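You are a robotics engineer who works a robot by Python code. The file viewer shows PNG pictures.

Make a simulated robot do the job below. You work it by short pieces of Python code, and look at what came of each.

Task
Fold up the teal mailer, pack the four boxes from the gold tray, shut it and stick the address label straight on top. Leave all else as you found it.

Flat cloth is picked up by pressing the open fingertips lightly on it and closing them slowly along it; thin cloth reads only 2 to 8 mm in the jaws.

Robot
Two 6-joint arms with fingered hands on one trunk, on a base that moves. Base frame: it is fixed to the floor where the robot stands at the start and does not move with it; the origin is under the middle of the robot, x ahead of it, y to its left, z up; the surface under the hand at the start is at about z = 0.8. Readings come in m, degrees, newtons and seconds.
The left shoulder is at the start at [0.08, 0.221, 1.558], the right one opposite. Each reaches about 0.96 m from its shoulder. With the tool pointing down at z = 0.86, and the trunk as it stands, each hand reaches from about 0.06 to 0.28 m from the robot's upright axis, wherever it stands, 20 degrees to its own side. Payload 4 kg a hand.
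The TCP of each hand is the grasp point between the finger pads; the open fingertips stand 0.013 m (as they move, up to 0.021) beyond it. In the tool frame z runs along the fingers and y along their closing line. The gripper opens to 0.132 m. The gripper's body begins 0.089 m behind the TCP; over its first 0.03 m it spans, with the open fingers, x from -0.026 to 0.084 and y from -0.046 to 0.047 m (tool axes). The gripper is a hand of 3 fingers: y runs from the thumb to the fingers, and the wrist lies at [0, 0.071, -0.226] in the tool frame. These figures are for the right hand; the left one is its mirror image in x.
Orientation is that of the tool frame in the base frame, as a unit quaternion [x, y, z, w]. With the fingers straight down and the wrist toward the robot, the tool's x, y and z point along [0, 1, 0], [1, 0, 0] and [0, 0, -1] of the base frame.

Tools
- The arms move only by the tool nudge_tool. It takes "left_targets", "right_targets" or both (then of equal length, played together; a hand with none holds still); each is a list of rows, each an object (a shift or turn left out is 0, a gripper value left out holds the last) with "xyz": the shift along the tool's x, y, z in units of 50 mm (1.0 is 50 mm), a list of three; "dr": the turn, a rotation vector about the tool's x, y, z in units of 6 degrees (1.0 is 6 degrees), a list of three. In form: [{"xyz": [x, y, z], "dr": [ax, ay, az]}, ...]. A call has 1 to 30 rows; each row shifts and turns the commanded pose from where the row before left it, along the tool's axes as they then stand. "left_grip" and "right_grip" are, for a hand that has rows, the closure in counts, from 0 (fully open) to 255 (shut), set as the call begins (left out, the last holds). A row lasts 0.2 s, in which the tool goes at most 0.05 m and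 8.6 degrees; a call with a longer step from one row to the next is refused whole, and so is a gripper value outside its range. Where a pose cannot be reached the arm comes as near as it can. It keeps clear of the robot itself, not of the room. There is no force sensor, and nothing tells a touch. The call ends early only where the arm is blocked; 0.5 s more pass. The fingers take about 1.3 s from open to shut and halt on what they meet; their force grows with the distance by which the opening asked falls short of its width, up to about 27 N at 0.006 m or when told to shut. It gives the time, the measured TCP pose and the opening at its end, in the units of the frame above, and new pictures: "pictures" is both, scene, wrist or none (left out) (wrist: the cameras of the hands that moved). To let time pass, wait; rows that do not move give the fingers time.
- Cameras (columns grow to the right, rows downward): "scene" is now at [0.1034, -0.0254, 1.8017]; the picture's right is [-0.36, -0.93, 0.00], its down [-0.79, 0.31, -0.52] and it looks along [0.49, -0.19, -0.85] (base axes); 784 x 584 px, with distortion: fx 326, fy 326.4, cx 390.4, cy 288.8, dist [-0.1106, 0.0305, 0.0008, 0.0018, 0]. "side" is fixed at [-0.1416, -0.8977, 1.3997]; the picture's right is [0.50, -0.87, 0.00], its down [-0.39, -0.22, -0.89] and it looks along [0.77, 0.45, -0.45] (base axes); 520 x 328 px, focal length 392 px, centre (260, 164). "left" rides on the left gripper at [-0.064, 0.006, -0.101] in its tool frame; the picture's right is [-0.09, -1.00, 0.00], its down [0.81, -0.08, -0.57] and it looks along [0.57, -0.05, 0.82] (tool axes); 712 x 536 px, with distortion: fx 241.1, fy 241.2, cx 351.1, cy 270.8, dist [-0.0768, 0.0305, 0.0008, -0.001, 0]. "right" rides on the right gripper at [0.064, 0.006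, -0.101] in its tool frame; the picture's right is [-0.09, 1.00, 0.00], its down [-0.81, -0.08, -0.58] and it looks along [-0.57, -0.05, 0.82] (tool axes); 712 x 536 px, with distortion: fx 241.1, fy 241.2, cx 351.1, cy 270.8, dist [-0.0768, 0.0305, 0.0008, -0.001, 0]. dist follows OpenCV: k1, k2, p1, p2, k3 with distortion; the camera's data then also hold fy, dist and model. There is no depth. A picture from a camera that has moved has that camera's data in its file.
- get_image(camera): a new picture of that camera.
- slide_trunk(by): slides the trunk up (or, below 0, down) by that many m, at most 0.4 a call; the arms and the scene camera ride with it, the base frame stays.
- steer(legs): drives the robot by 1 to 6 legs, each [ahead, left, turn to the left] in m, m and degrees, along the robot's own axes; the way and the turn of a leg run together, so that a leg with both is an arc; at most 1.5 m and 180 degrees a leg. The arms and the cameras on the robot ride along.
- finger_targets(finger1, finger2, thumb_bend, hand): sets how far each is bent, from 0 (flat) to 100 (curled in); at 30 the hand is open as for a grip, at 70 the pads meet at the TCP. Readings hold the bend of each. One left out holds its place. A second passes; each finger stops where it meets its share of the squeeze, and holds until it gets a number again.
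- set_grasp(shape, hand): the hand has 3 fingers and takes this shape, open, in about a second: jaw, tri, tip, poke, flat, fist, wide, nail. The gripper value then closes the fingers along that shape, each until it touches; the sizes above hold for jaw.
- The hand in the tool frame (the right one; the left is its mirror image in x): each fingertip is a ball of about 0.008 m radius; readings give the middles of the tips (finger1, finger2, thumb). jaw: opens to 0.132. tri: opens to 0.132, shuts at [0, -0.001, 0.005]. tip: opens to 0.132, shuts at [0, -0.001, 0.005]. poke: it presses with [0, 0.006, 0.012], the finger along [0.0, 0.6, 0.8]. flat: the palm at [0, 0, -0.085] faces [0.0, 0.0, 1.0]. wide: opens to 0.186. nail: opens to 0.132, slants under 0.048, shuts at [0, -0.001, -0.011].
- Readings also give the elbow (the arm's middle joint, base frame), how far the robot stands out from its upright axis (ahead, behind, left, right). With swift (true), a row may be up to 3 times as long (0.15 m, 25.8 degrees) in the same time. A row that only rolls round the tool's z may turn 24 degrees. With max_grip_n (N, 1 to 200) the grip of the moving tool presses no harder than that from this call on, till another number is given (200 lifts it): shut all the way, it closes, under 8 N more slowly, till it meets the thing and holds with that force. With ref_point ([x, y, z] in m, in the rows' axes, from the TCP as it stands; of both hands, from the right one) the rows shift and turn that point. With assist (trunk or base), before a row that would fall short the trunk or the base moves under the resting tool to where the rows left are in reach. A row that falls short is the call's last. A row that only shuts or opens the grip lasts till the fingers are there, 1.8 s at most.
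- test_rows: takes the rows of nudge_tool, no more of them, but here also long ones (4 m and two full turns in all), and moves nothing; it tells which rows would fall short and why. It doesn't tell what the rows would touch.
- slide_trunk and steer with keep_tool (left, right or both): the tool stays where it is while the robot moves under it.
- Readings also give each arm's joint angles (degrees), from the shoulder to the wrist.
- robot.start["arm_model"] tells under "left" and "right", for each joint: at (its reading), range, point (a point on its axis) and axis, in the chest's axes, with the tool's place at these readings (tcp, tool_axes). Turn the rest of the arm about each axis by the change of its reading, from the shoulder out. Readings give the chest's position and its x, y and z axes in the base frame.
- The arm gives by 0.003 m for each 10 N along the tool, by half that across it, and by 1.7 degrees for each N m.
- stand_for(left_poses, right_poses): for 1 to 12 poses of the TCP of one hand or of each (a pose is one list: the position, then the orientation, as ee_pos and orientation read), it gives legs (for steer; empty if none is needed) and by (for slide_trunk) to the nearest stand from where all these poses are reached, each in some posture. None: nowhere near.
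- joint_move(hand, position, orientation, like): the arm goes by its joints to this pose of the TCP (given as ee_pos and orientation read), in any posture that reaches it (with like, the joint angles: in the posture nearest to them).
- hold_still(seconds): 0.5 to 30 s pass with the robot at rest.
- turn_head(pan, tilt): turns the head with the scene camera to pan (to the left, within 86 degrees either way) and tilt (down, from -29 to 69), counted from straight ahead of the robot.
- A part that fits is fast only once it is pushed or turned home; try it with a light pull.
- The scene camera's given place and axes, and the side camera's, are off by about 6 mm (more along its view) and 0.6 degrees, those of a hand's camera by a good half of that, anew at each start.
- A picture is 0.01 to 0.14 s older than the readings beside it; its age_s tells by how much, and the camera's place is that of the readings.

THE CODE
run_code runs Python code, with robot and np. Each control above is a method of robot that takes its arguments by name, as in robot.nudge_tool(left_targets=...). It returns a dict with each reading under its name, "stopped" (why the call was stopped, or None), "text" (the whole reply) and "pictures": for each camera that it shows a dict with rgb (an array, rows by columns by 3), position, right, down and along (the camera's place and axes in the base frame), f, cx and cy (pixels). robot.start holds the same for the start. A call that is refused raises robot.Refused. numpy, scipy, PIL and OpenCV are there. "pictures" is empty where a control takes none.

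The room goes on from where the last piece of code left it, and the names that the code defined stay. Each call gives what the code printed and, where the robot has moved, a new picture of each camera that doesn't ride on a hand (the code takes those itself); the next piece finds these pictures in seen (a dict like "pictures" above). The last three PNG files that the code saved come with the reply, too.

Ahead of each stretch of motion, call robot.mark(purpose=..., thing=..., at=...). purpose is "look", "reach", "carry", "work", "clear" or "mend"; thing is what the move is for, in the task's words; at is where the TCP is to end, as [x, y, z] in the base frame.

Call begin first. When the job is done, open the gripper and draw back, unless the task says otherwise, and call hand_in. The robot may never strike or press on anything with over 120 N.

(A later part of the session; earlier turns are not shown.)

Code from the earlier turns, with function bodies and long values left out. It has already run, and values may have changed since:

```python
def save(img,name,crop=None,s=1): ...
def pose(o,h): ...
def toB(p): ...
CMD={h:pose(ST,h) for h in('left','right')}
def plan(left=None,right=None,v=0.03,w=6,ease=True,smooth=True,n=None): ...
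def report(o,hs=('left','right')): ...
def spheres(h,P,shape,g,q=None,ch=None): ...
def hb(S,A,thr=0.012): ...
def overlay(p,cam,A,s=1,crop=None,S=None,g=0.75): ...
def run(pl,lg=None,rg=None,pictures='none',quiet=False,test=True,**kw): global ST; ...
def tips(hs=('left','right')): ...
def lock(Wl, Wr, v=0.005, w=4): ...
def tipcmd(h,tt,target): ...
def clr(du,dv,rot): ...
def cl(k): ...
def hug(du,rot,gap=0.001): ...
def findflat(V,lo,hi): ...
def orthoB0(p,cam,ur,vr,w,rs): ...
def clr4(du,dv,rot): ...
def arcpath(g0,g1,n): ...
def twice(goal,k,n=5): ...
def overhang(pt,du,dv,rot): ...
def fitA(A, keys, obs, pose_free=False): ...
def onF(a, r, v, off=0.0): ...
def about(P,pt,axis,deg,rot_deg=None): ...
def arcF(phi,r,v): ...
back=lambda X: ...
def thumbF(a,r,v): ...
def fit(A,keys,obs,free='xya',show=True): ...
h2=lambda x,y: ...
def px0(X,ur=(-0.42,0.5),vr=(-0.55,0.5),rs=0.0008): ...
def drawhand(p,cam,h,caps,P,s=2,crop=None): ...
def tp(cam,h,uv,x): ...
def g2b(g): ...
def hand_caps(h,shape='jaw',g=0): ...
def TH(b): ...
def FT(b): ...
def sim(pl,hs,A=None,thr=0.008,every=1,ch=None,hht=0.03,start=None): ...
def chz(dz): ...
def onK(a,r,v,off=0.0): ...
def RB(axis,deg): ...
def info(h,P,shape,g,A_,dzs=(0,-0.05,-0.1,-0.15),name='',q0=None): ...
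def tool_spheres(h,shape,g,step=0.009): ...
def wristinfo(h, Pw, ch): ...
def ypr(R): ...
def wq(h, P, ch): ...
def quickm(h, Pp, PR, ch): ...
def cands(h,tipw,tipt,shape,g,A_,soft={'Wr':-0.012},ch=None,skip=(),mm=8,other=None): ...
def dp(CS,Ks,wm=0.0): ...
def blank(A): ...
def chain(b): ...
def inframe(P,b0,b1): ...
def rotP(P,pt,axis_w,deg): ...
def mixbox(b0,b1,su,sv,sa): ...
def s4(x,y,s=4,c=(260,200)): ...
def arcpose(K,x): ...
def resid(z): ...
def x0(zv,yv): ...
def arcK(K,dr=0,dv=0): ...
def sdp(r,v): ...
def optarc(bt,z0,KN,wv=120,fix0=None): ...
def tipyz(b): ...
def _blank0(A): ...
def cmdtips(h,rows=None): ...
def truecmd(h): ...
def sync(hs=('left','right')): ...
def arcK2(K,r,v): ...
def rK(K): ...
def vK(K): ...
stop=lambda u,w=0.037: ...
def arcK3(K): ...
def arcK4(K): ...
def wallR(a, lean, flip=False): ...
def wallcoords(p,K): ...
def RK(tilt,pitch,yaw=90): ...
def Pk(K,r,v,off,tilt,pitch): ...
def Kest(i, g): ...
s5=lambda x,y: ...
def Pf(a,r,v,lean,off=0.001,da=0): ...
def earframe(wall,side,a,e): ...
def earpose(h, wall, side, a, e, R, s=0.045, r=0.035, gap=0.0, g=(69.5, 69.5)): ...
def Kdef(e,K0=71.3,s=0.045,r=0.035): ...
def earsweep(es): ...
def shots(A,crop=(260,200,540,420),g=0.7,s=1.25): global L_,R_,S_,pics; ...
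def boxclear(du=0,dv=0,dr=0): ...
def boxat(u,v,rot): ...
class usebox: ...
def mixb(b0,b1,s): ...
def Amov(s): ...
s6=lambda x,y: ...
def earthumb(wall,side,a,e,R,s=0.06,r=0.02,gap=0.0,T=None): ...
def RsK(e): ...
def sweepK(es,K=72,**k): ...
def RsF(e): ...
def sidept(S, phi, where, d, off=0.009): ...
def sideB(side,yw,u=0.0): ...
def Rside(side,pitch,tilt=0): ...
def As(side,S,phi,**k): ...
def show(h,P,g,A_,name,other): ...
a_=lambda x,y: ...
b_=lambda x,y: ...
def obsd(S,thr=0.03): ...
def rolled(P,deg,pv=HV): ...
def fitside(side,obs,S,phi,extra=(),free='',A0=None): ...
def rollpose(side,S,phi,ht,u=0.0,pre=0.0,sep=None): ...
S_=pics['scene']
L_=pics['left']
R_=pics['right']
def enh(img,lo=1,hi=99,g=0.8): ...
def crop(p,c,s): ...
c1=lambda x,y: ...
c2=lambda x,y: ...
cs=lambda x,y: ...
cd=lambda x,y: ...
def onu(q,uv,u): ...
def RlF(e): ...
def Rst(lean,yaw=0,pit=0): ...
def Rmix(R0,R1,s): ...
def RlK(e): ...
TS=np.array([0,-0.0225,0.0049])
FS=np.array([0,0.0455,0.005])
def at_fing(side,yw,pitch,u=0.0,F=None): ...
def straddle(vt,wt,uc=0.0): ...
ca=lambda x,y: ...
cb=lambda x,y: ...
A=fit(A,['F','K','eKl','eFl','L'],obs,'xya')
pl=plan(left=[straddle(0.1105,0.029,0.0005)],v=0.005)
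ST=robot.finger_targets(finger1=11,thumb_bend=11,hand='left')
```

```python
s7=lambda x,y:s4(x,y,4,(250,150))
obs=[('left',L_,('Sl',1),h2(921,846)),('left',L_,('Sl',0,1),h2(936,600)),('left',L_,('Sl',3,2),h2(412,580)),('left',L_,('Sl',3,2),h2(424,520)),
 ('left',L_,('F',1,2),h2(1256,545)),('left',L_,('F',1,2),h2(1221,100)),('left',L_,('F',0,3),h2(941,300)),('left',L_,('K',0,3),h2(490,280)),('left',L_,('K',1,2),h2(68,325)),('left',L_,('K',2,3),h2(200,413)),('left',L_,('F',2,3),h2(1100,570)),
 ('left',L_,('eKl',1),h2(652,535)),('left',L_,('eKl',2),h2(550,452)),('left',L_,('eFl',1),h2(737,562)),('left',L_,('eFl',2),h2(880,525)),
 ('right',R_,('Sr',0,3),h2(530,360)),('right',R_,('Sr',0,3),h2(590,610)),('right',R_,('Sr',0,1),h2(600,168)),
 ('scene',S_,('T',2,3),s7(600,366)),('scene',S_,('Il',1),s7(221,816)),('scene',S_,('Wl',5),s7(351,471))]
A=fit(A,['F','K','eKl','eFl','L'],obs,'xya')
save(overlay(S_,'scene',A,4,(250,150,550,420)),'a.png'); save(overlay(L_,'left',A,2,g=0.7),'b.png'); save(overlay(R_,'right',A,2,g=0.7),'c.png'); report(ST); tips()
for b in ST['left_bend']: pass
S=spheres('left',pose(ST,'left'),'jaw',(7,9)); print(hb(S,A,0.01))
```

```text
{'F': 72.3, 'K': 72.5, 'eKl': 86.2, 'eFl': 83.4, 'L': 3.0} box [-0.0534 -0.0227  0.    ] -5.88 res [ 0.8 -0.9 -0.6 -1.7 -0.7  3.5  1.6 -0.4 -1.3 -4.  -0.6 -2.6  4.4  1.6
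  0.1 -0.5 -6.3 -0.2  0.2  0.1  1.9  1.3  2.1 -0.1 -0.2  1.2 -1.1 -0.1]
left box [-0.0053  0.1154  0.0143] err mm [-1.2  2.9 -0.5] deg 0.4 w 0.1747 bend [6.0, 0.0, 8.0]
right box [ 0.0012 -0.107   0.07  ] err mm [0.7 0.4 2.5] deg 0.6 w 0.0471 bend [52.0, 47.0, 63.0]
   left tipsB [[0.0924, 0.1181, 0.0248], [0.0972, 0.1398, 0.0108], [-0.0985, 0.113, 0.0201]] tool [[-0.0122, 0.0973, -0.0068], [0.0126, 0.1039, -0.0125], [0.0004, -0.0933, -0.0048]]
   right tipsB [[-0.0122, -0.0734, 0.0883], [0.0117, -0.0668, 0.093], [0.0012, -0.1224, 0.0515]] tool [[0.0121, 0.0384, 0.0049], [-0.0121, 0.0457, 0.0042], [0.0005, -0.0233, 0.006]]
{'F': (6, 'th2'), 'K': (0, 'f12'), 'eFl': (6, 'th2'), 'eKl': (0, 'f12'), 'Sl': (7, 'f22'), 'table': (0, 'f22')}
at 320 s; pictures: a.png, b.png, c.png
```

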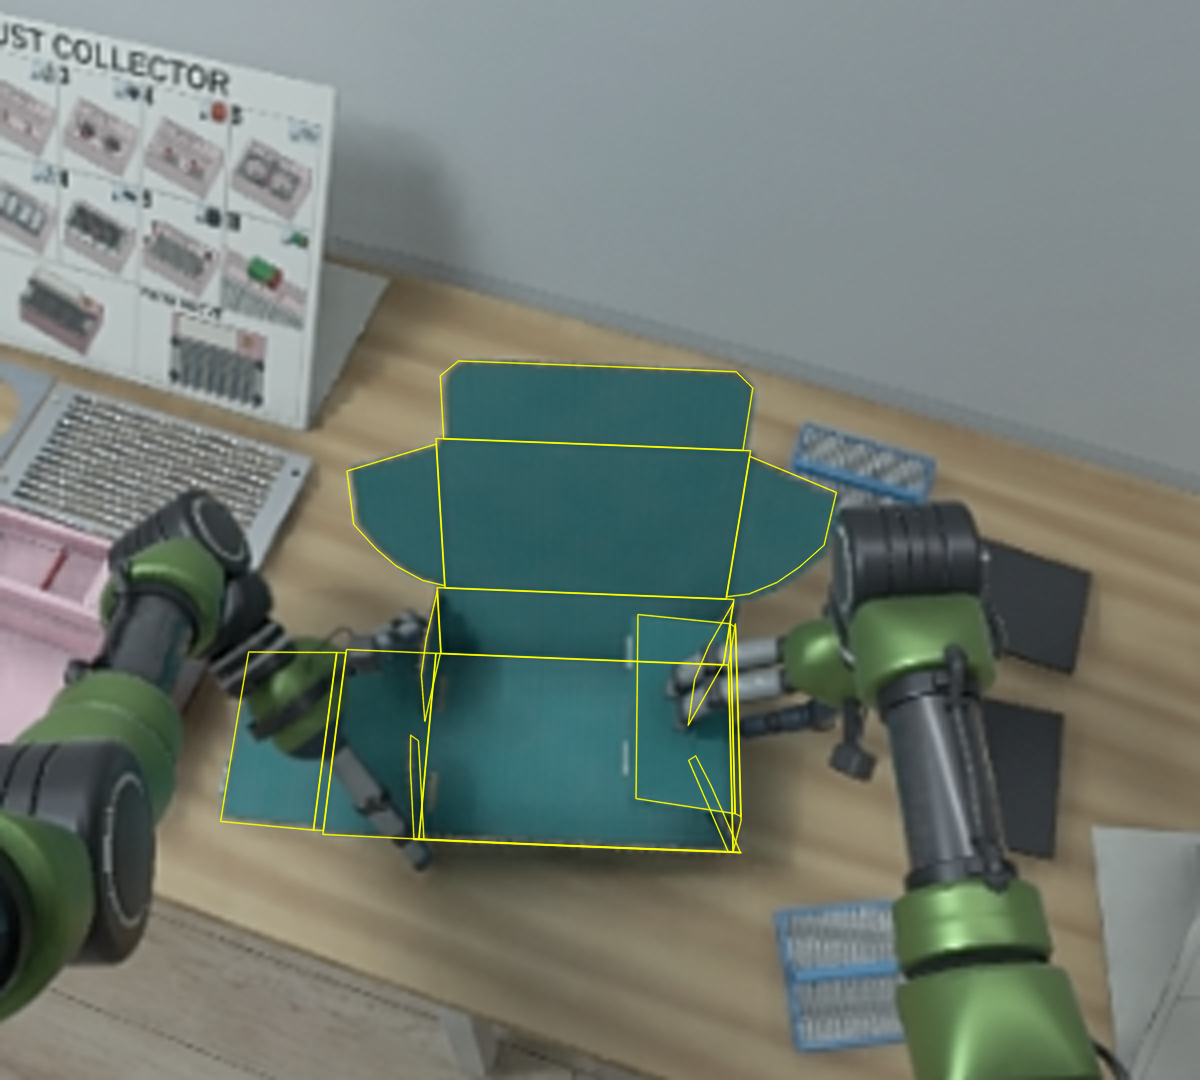

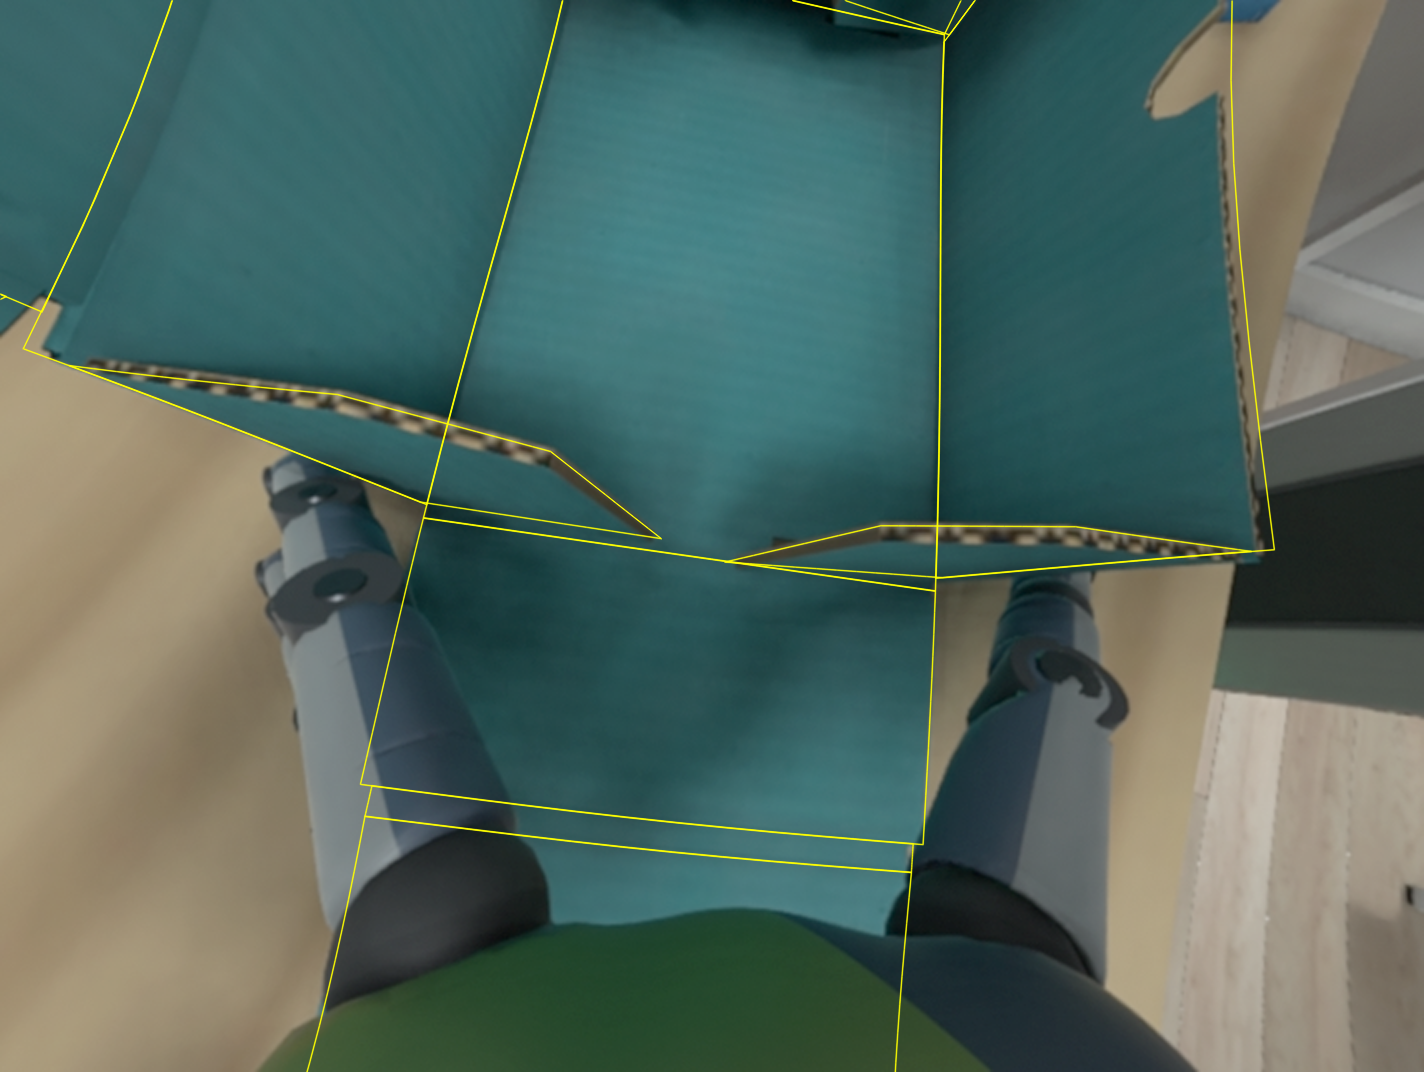

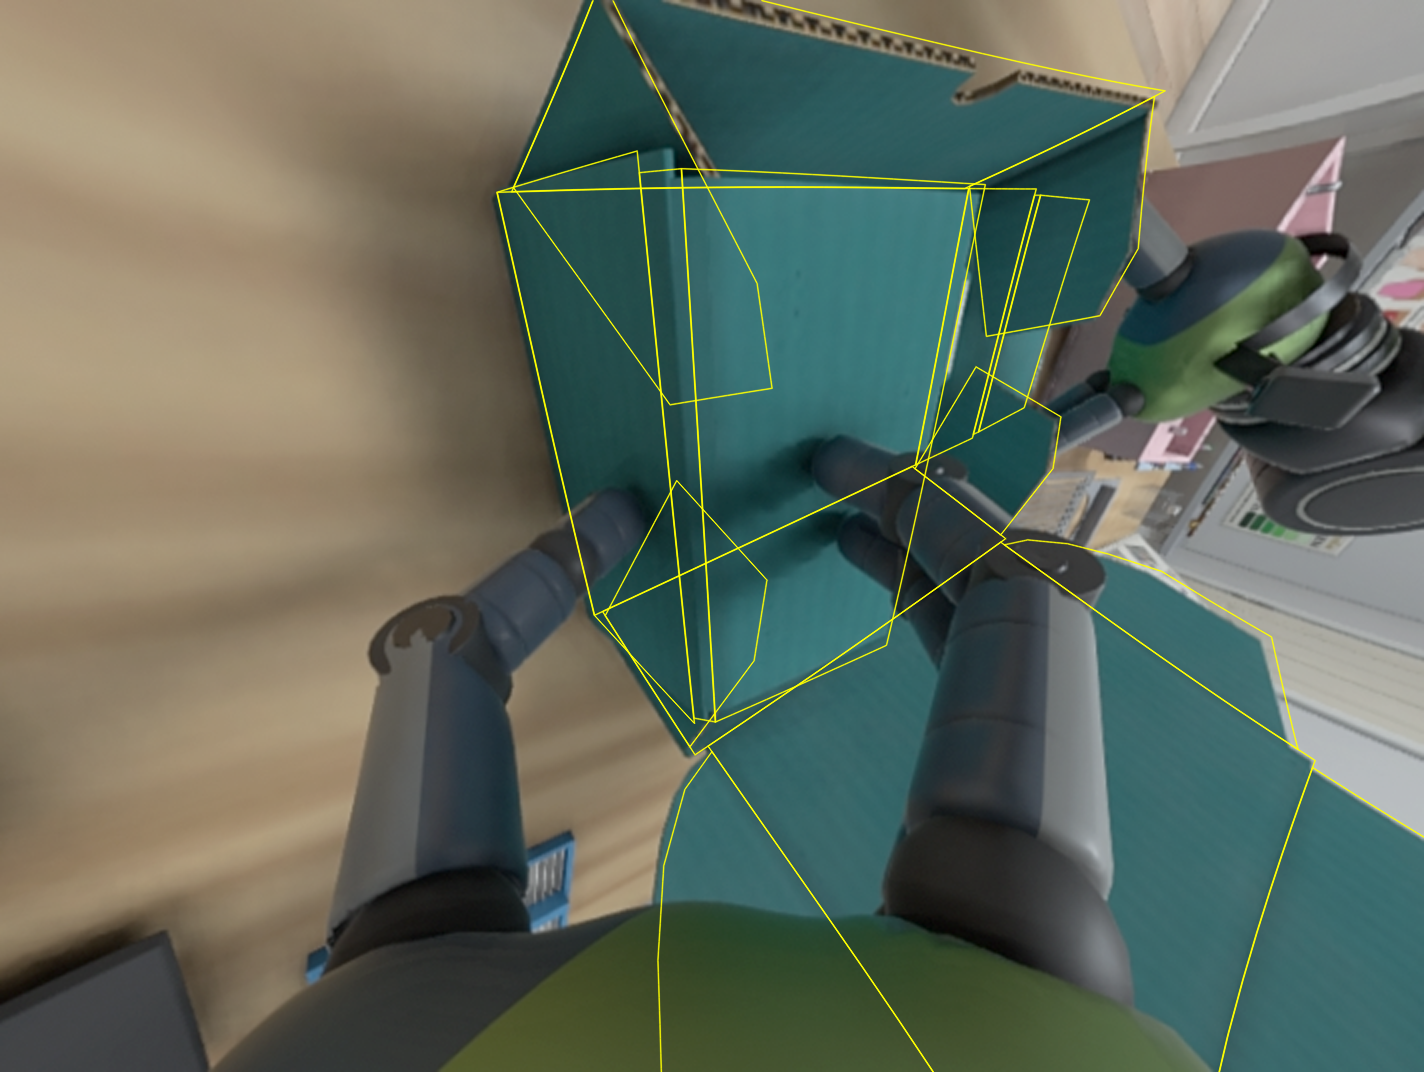

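```python
RS_=Rst(-46,3,-1.5)
robot.mark(purpose='mend',thing='front and back walls of the teal mailer',at=straddle(0.112,0.028)[0].round(3).tolist())
ST=robot.finger_targets(finger1=0,thumb_bend=0,hand='left'); tips(('left',))
pl=plan(left=[straddle(0.112,0.0278,0.001)],v=0.005)
sim(pl,{'left':('jaw',0,(0,0)),'right':('jaw',0,(47,64))},A,0.008,1)
run(pl); shots(A,(250,150,550,420)); report(ST); tips()
```

```text
left tipsB [[0.101, 0.1198, 0.0286], [0.0998, 0.1374, 0.0106], [-0.1058, 0.1156, 0.0271]] tool [[-0.0126, 0.1034, -0.0123], [0.0126, 0.1039, -0.0125], [-0.0002, -0.1031, -0.0148]]
left rows 2 min margin 9 max err 0.0001 max joint step 7 end q [   3.   29.    0.   25.   33. -104.  -26.]
0  L{F: (6, th2), K: (4, f12), eFl: (6, th2), eKl: (4, f12), pink: (20, wrist), TABLE: (6, f22)}
1  L{F: (3, th2), K: (3, f12), eFl: (3, th2), eKl: (3, f12), pink: (20, wrist), TABLE: (5, f22)}
left box [-1.000e-04  1.085e-01  1.310e-02] err mm [-0.9  2.6 -0.5] deg 0.3 w 0.1929 bend [0.0, 0.0, 0.0]
left box [-1.000e-04  1.085e-01  1.310e-02] err mm [-0.9  2.6 -0.5] deg 0.3 w 0.1929 bend [0.0, 0.0, 0.0]
right box [ 0.0012 -0.1072  0.0699] err mm [0.7 0.2 2.4] deg 0.6 w 0.0476 bend [52.0, 47.0, 63.0]
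   left tipsB [[0.1044, 0.1144, 0.0272], [0.1028, 0.1311, 0.0097], [-0.1046, 0.1156, 0.026]] tool [[-0.0116, 0.1042, -0.0126], [0.0126, 0.1039, -0.0125], [0.0012, -0.1043, -0.0156]]
   right tipsB [[-0.0117, -0.0738, 0.0882], [0.0117, -0.067, 0.0929], [0.0012, -0.1226, 0.0514]] tool [[0.0116, 0.0382, 0.0048], [-0.0121, 0.0457, 0.0042], [0.0005, -0.0233, 0.006]]
at 322 s; pictures: scene, side, a.png, b.png, c.png
```

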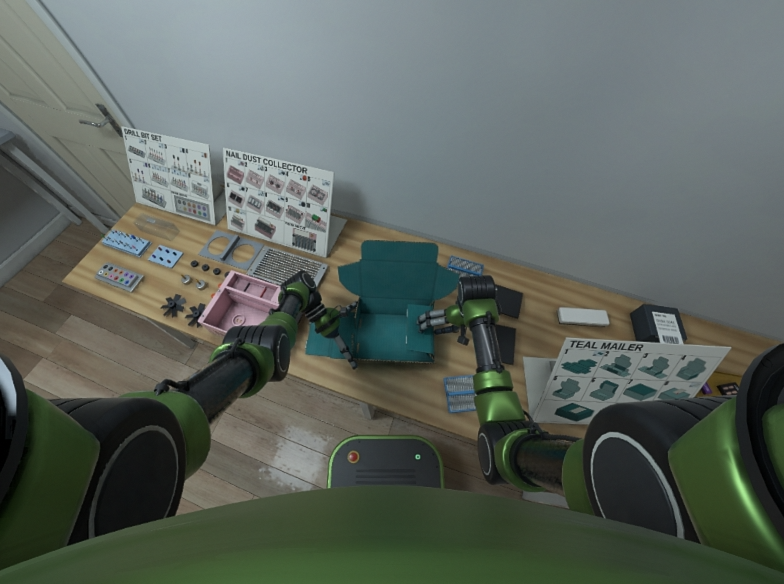

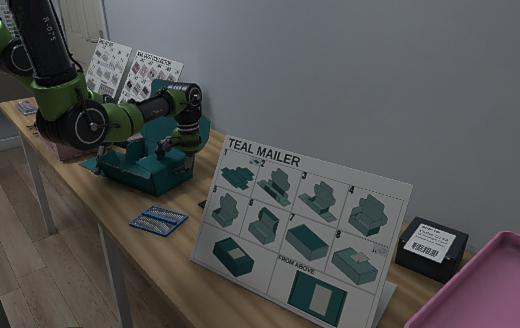

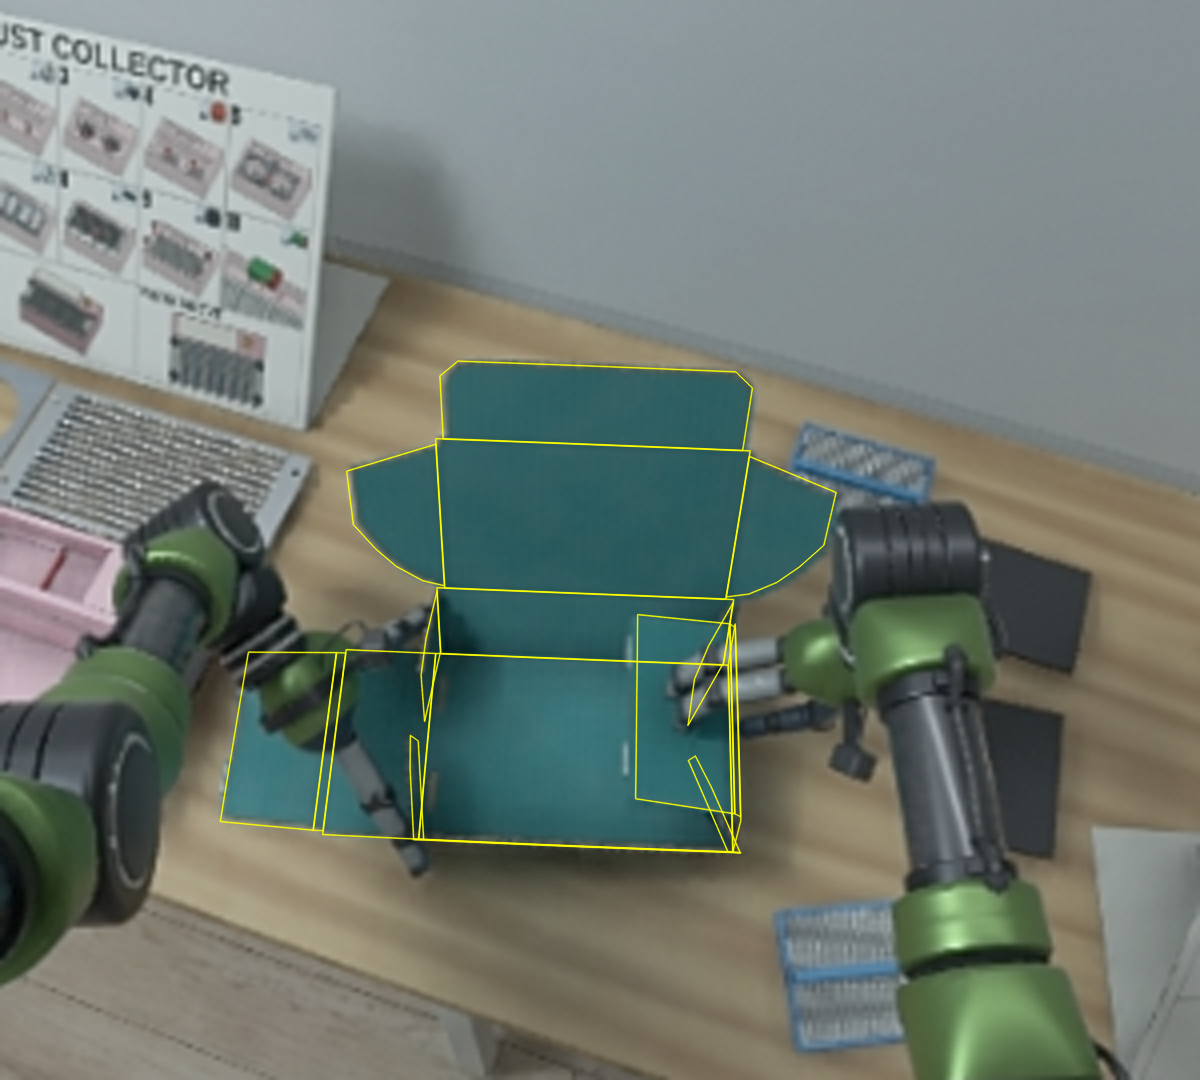

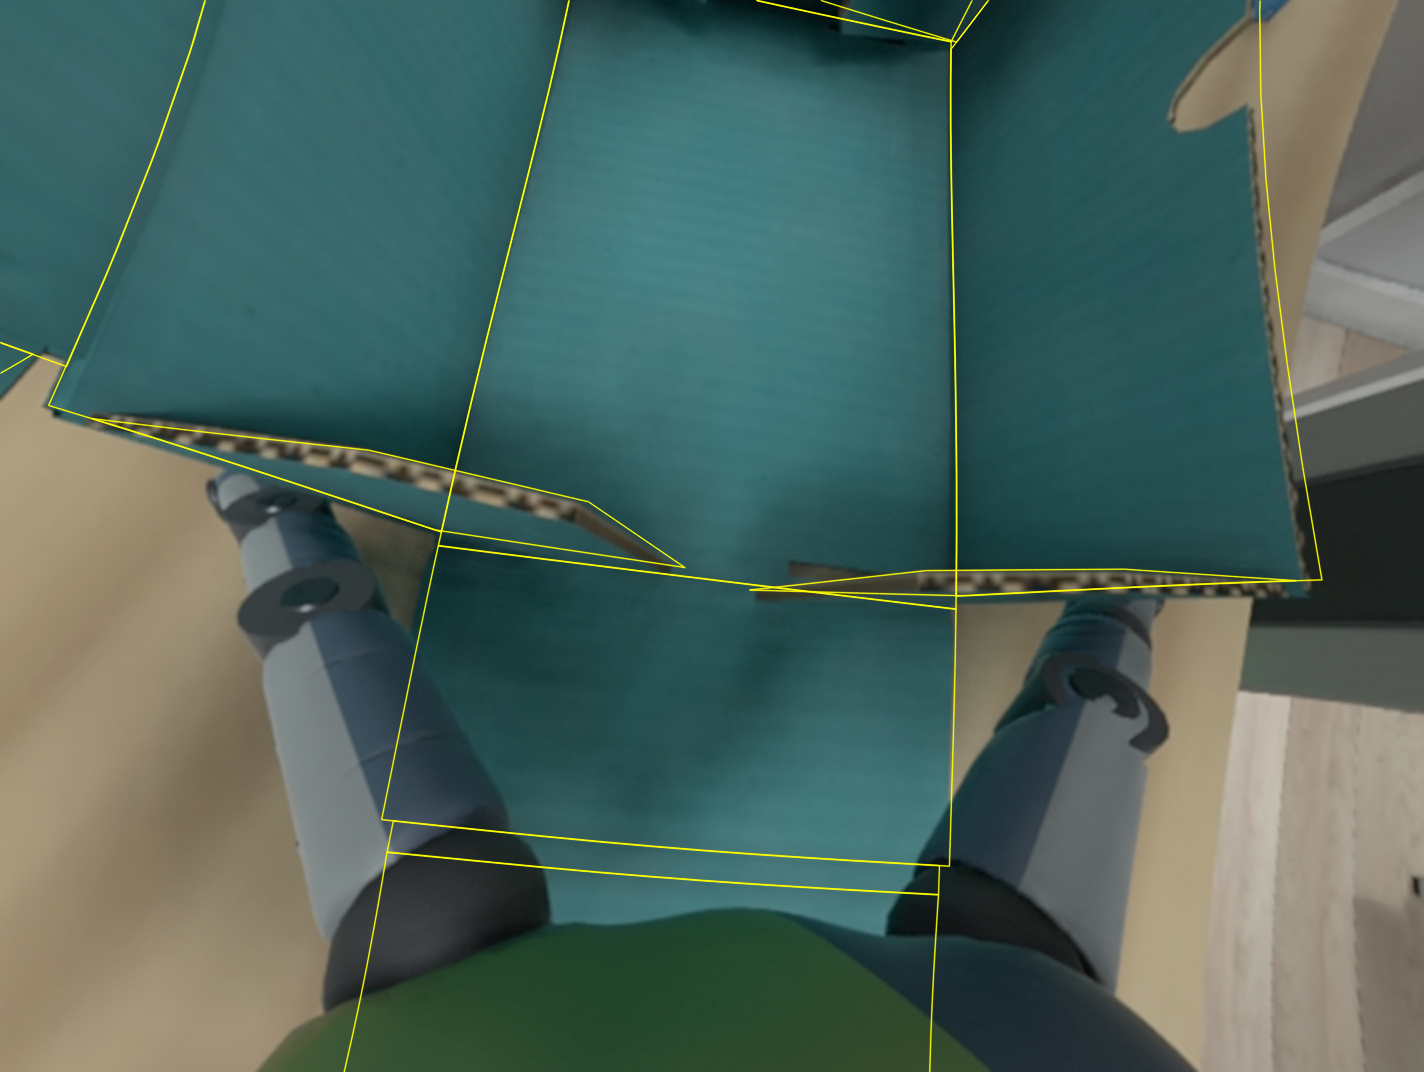

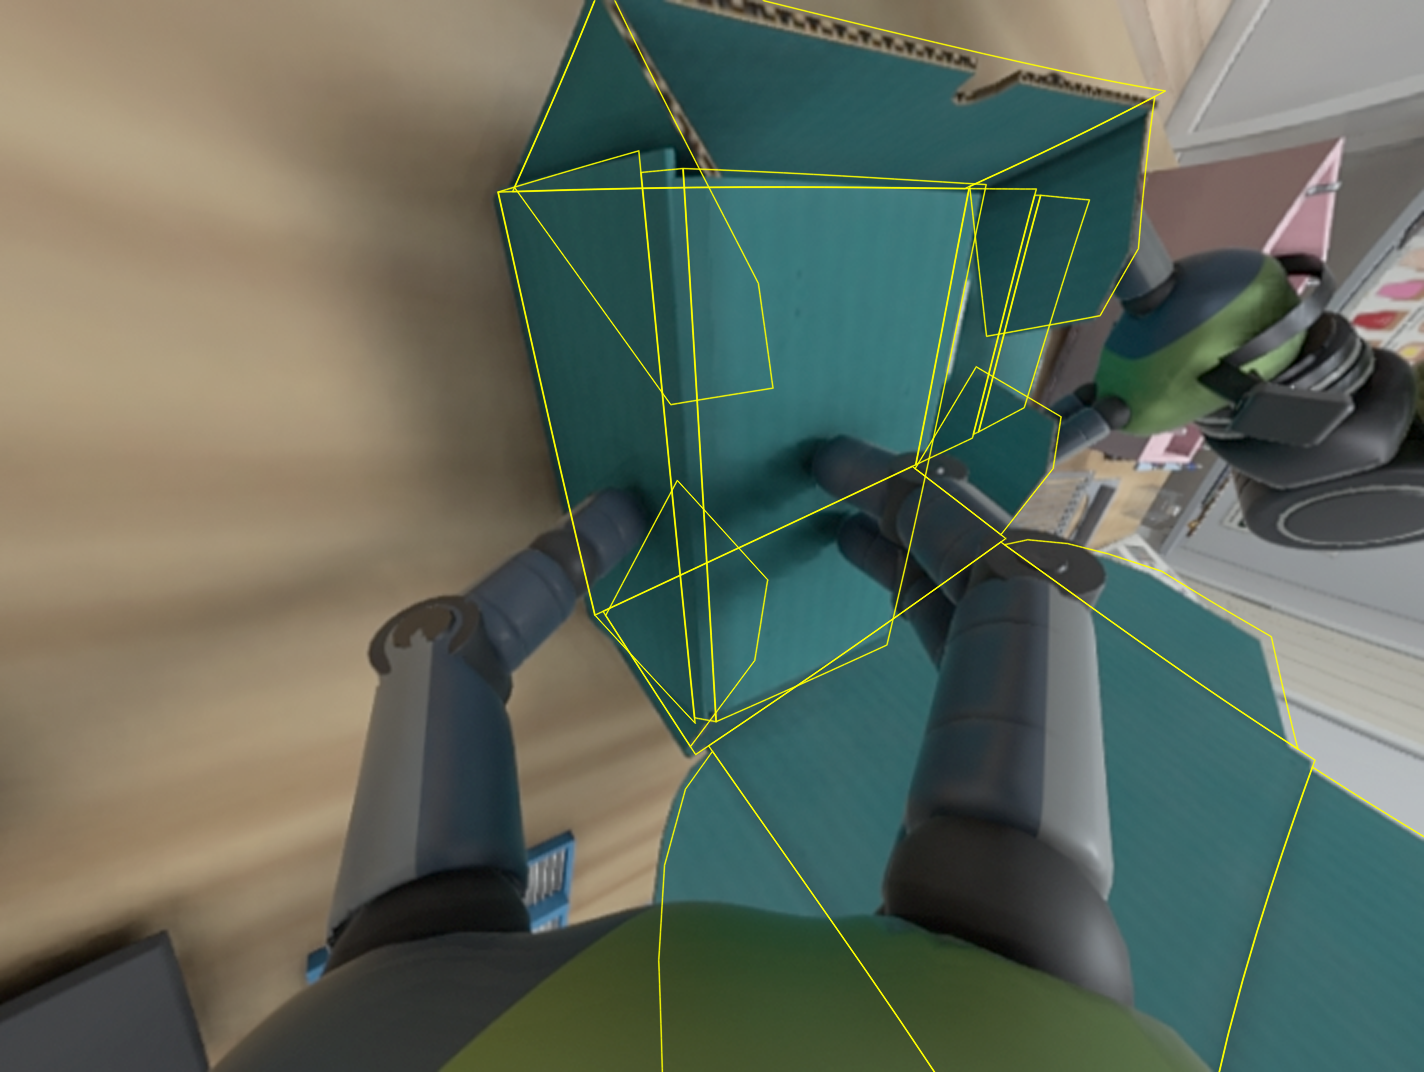

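```python
P,d,pit=rollpose('r',89,52,0.044); print(d,pit,toB(P[0]))
robot.mark(purpose='mend',thing='right inner wall of the teal mailer',at=P[0].round(3).tolist())
P1,_,_=rollpose('r',95,58,0.050)
pl=plan(right=[P1,P],v=0.005,w=3)
sim(pl,{'left':('jaw',0,(0,0)),'right':('jaw',0,(47,64))},None,0.008,1)
for p,R in pl['right']: print([toB(p+R@x).round(4).tolist() for x in(TS,FS)])
run(pl); A=As('r',89,52,eFr=92,eKr=92); shots(A,(250,150,550,420)); report(ST); tips()
```

```text
0.027173913043478264 64.22802548180296 [-3.63344268e-18 -1.25695771e-01  6.51623420e-02]
right rows 12 min margin 25 max err 0.0002 max joint step 3 end q [  15.    5.    0.   73.   24.  -84. -107.]
[[0.0009, -0.1231, 0.0509], [-0.001, -0.0686, 0.0914]]
[[0.0007, -0.1234, 0.0511], [-0.0009, -0.0704, 0.0936]]
[[0.0005, -0.1238, 0.0511], [-0.0007, -0.0726, 0.0958]]
[[0.0004, -0.1243, 0.0509], [-0.0005, -0.0752, 0.098]]
[[0.0002, -0.125, 0.0506], [-0.0003, -0.0782, 0.1]]
[[0.0, -0.1257, 0.0501], [-0.0001, -0.0815, 0.1018]]
[[-0.0, -0.1265, 0.0494], [-0.0, -0.085, 0.1033]]
[[-0.0, -0.1274, 0.0483], [-0.0, -0.0886, 0.1042]]
[[-0.0, -0.1284, 0.0469], [-0.0, -0.0922, 0.1045]]
[[-0.0, -0.1294, 0.0454], [-0.0, -0.0957, 0.1045]]
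[[-0.0, -0.1303, 0.044], [-0.0, -0.0988, 0.1043]]
[[0.0, -0.1311, 0.0428], [-0.0, -0.1014, 0.104]]
right box [-0.0012 -0.1251  0.0666] err mm [-1.2  0.6  1.4] deg 0.3 w 0.0458 bend [52.0, 47.0, 65.0]
left box [0.0007 0.1075 0.0138] err mm [-0.   1.6  0.2] deg 0.3 w 0.1957 bend [0.0, 0.0, 0.0]
right box [-0.0012 -0.1251  0.0666] err mm [-1.2  0.6  1.4] deg 0.3 w 0.0458 bend [52.0, 47.0, 65.0]
   left tipsB [[0.1052, 0.1134, 0.0279], [0.1036, 0.1301, 0.0104], [-0.1061, 0.1151, 0.0292]] tool [[-0.0116, 0.1042, -0.0126], [0.0126, 0.1039, -0.0125], [-0.0001, -0.1067, -0.0177]]
   right tipsB [[-0.0139, -0.1048, 0.0974], [0.0111, -0.1016, 0.1059], [-0.0014, -0.128, 0.0438]] tool [[0.0128, 0.0365, 0.005], [-0.0121, 0.0457, 0.0042], [0.0001, -0.0218, 0.0072]]
at 325 s; pictures: scene, side, a.png, b.png, c.png
```

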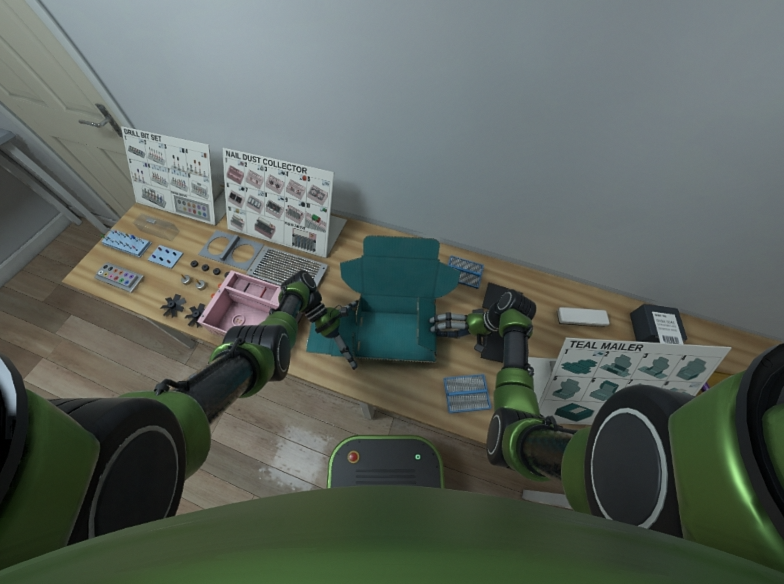

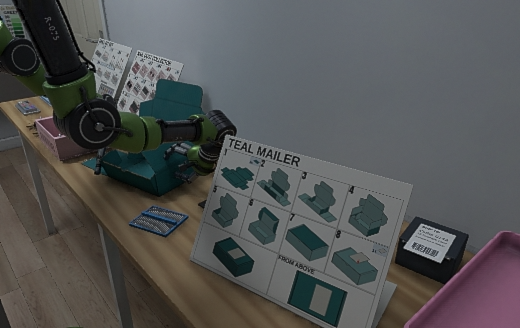

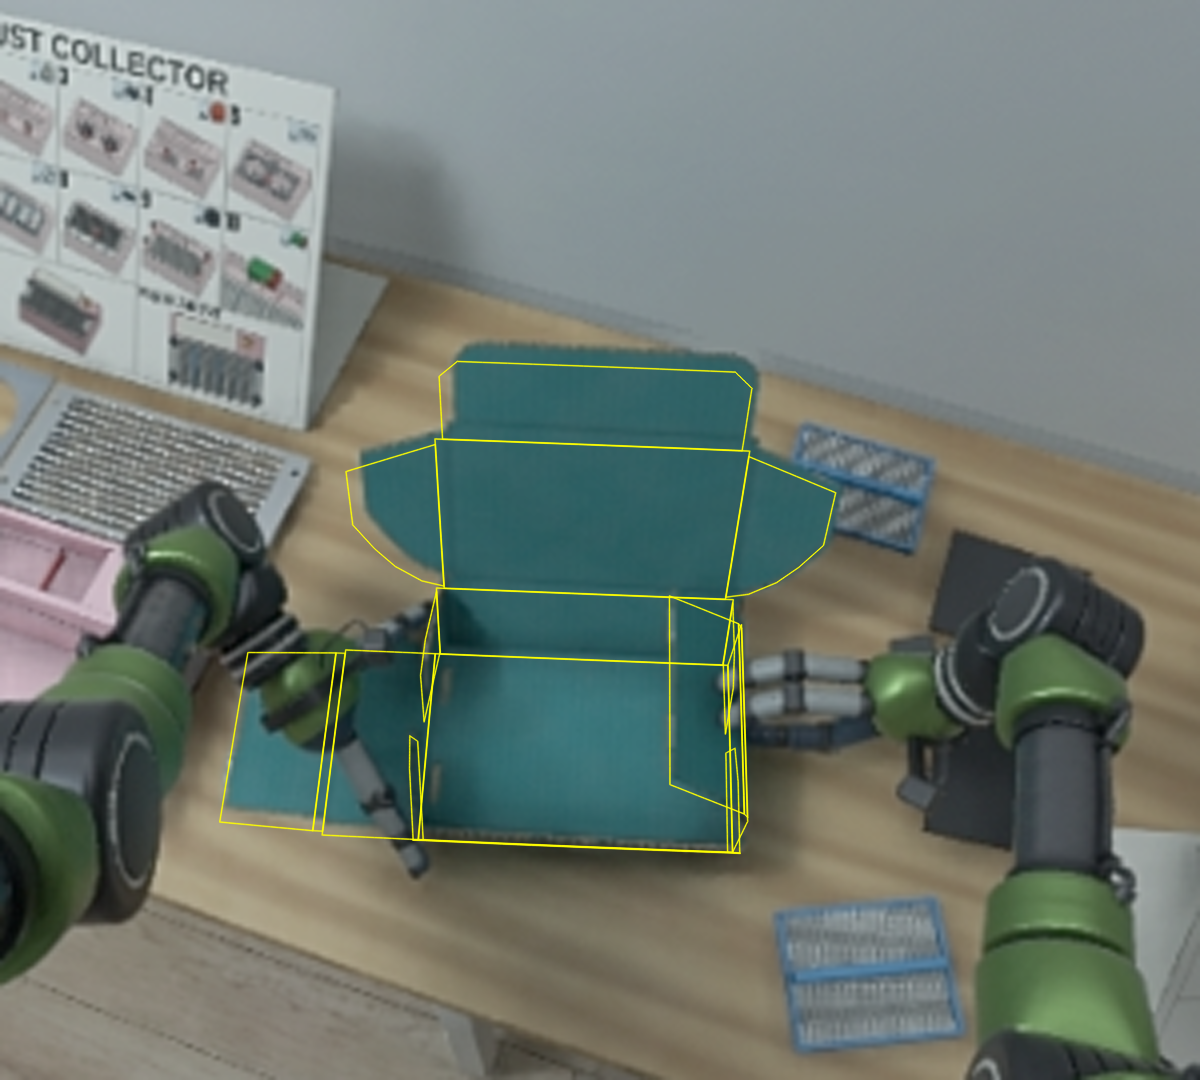

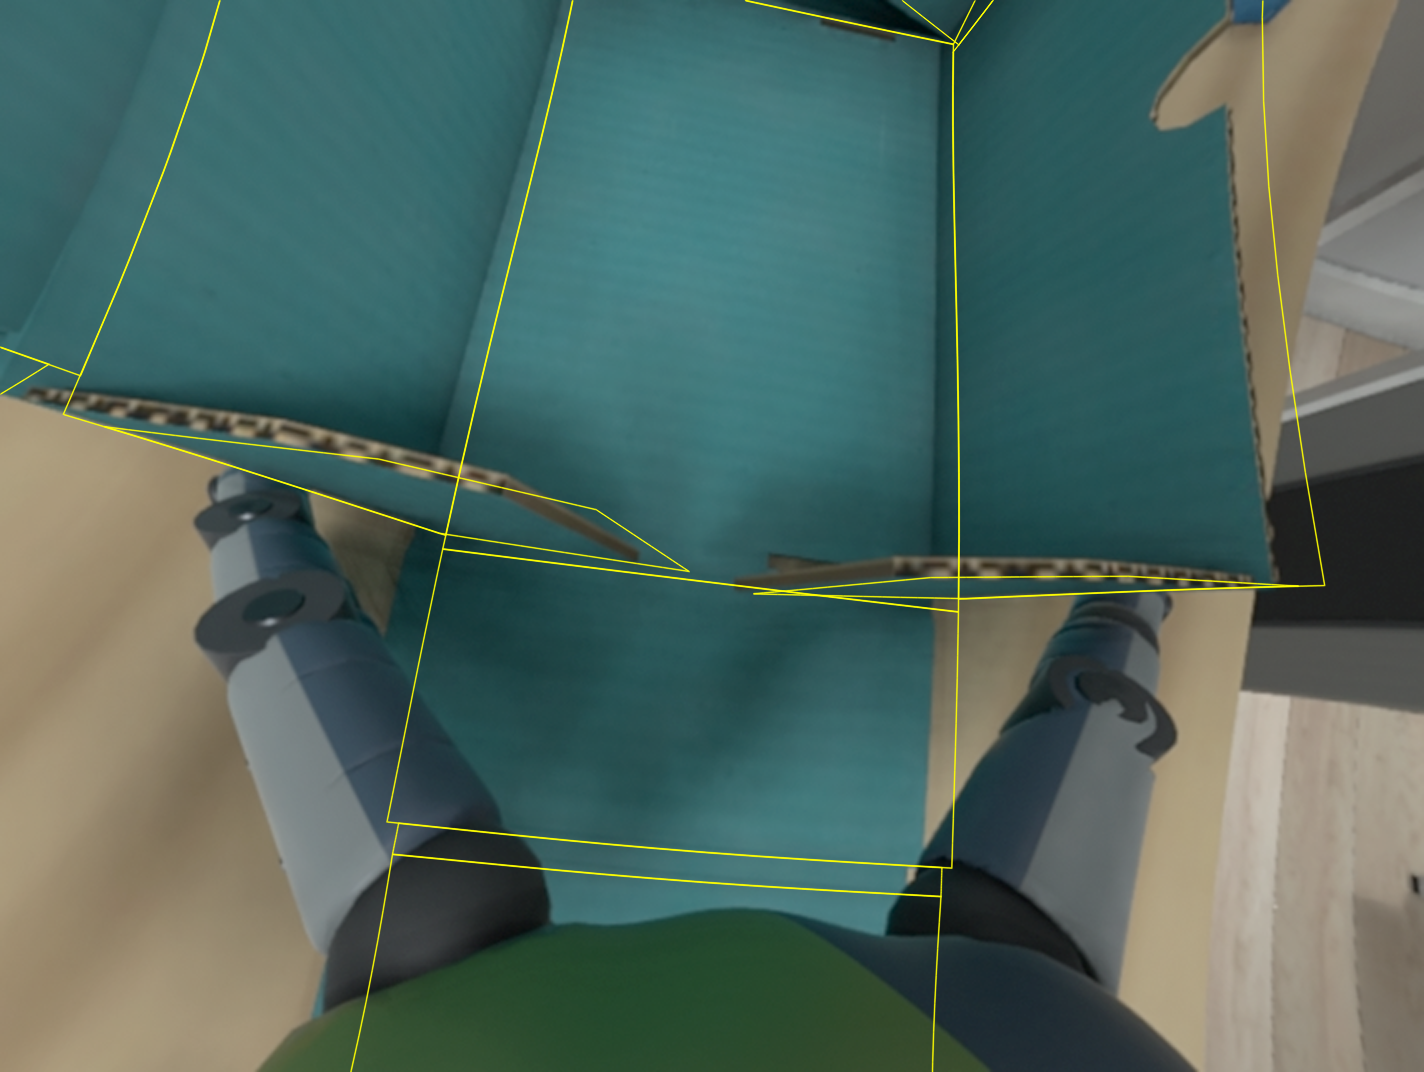

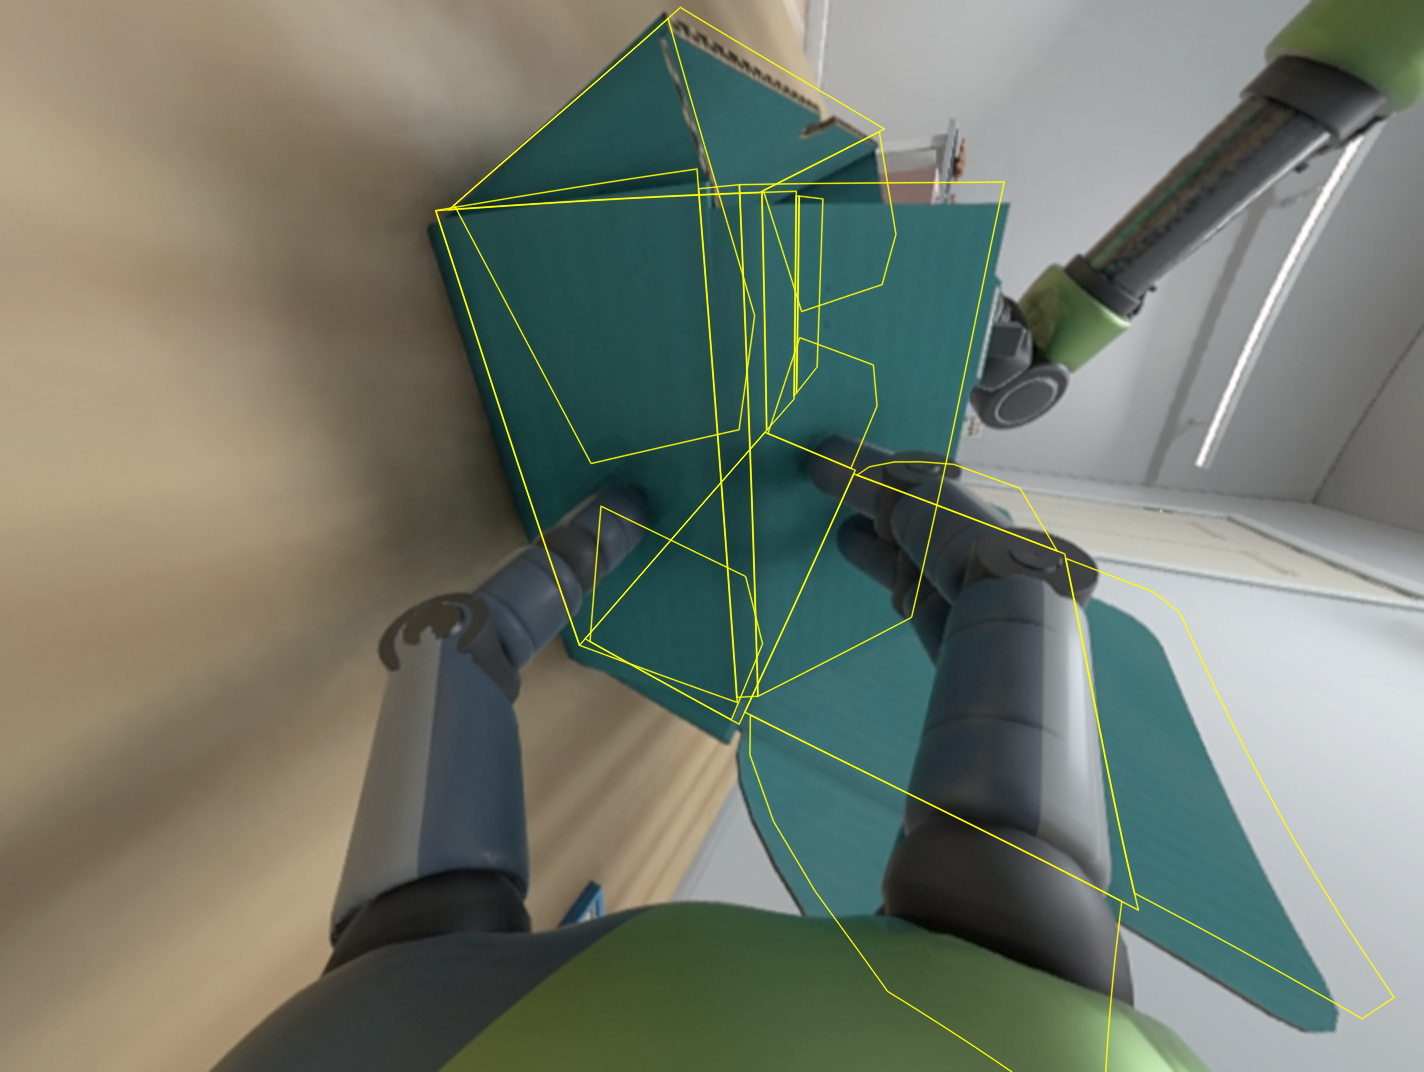

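```python
obs=[('left',L_,('Sl',1),h2(921,867)),('left',L_,('Sl',0,1),h2(934,630)),('left',L_,('Sl',3,2),h2(386,625)),('left',L_,('Sl',3,2),h2(410,545)),
 ('left',L_,('F',1,2),h2(1270,570)),('left',L_,('F',1,2),h2(1231,112)),('left',L_,('F',0,3),h2(936,300)),('left',L_,('K',0,3),h2(480,280)),('left',L_,('K',2,3),h2(120,432)),('left',L_,('F',2,3),h2(1200,593)),
 ('left',L_,('eKl',1),h2(638,553)),('left',L_,('eKl',2),h2(507,478)),('left',L_,('eFl',1),h2(735,583)),('left',L_,('eFl',2),h2(893,558)),
 ('right',R_,('Sr',0,3),h2(480,390)),('right',R_,('Sr',0,3),h2(572,650)),('right',R_,('Sr',0,1),h2(600,194)),
 ('scene',S_,('T',2,3),s7(600,346)),('scene',S_,('Il',1),s7(226,808)),('scene',S_,('Wl',5),s7(361,451))]
A=fit(A,['F','K','eKl','eFl','L'],obs,'xya')
A=fitside('r',[('right',R_,('Sr',1,2),h2(702,220)),('right',R_,('Sr',1,2),h2(735,680)),('right',R_,('Ir',1),h2(1010,204)),('right',R_,('Ir',1,2),h2(958,455))],89,52)
save(overlay(S_,'scene',A,4,(250,150,550,420)),'a.png'); save(overlay(L_,'left',A,2,g=0.7),'b.png'); save(overlay(R_,'right',A,2,g=0.7),'c.png'); report(ST); tips()
```

```text
{'F': 70.5, 'K': 70.1, 'eKl': 86.4, 'eFl': 84.1, 'L': 2.2} box [-0.0477 -0.0246  0.    ] -7.26 res [-2.3  0.3 -1.4  2.1  0.6  1.9  1.2  1.5  1.5  3.1 -1.4  5.3  1.7 -0.4
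 -0.6 -6.5 -1.3  0.2  0.6  5.1  1.2 -2.5 -0.1 -1.2 -0.5 -1.3 -0.2]
S,phi,extra [89.6 48.9] shift [] res [ 0.6 -1.1  0.4 -0.4 -0.7]
left box [-0.0078  0.1086  0.0138] err mm [-0.1  1.6  0.2] deg 0.3 w 0.1957 bend [0.0, 0.0, 0.0]
right box [-0.0041 -0.1239  0.0666] err mm [-1.3  0.6  1.4] deg 0.3 w 0.0458 bend [52.0, 47.0, 65.0]
   left tipsB [[0.0965, 0.1171, 0.0279], [0.0945, 0.1337, 0.0104], [-0.1147, 0.1136, 0.0292]] tool [[-0.0116, 0.1042, -0.0126], [0.0126, 0.1039, -0.0125], [-0.0001, -0.1067, -0.0177]]
   right tipsB [[-0.0172, -0.1039, 0.0974], [0.0076, -0.1001, 0.1059], [-0.0042, -0.1268, 0.0438]] tool [[0.0128, 0.0365, 0.005], [-0.0121, 0.0457, 0.0042], [0.0001, -0.0218, 0.0072]]
at 325 s; pictures: a.png, b.png, c.png
```

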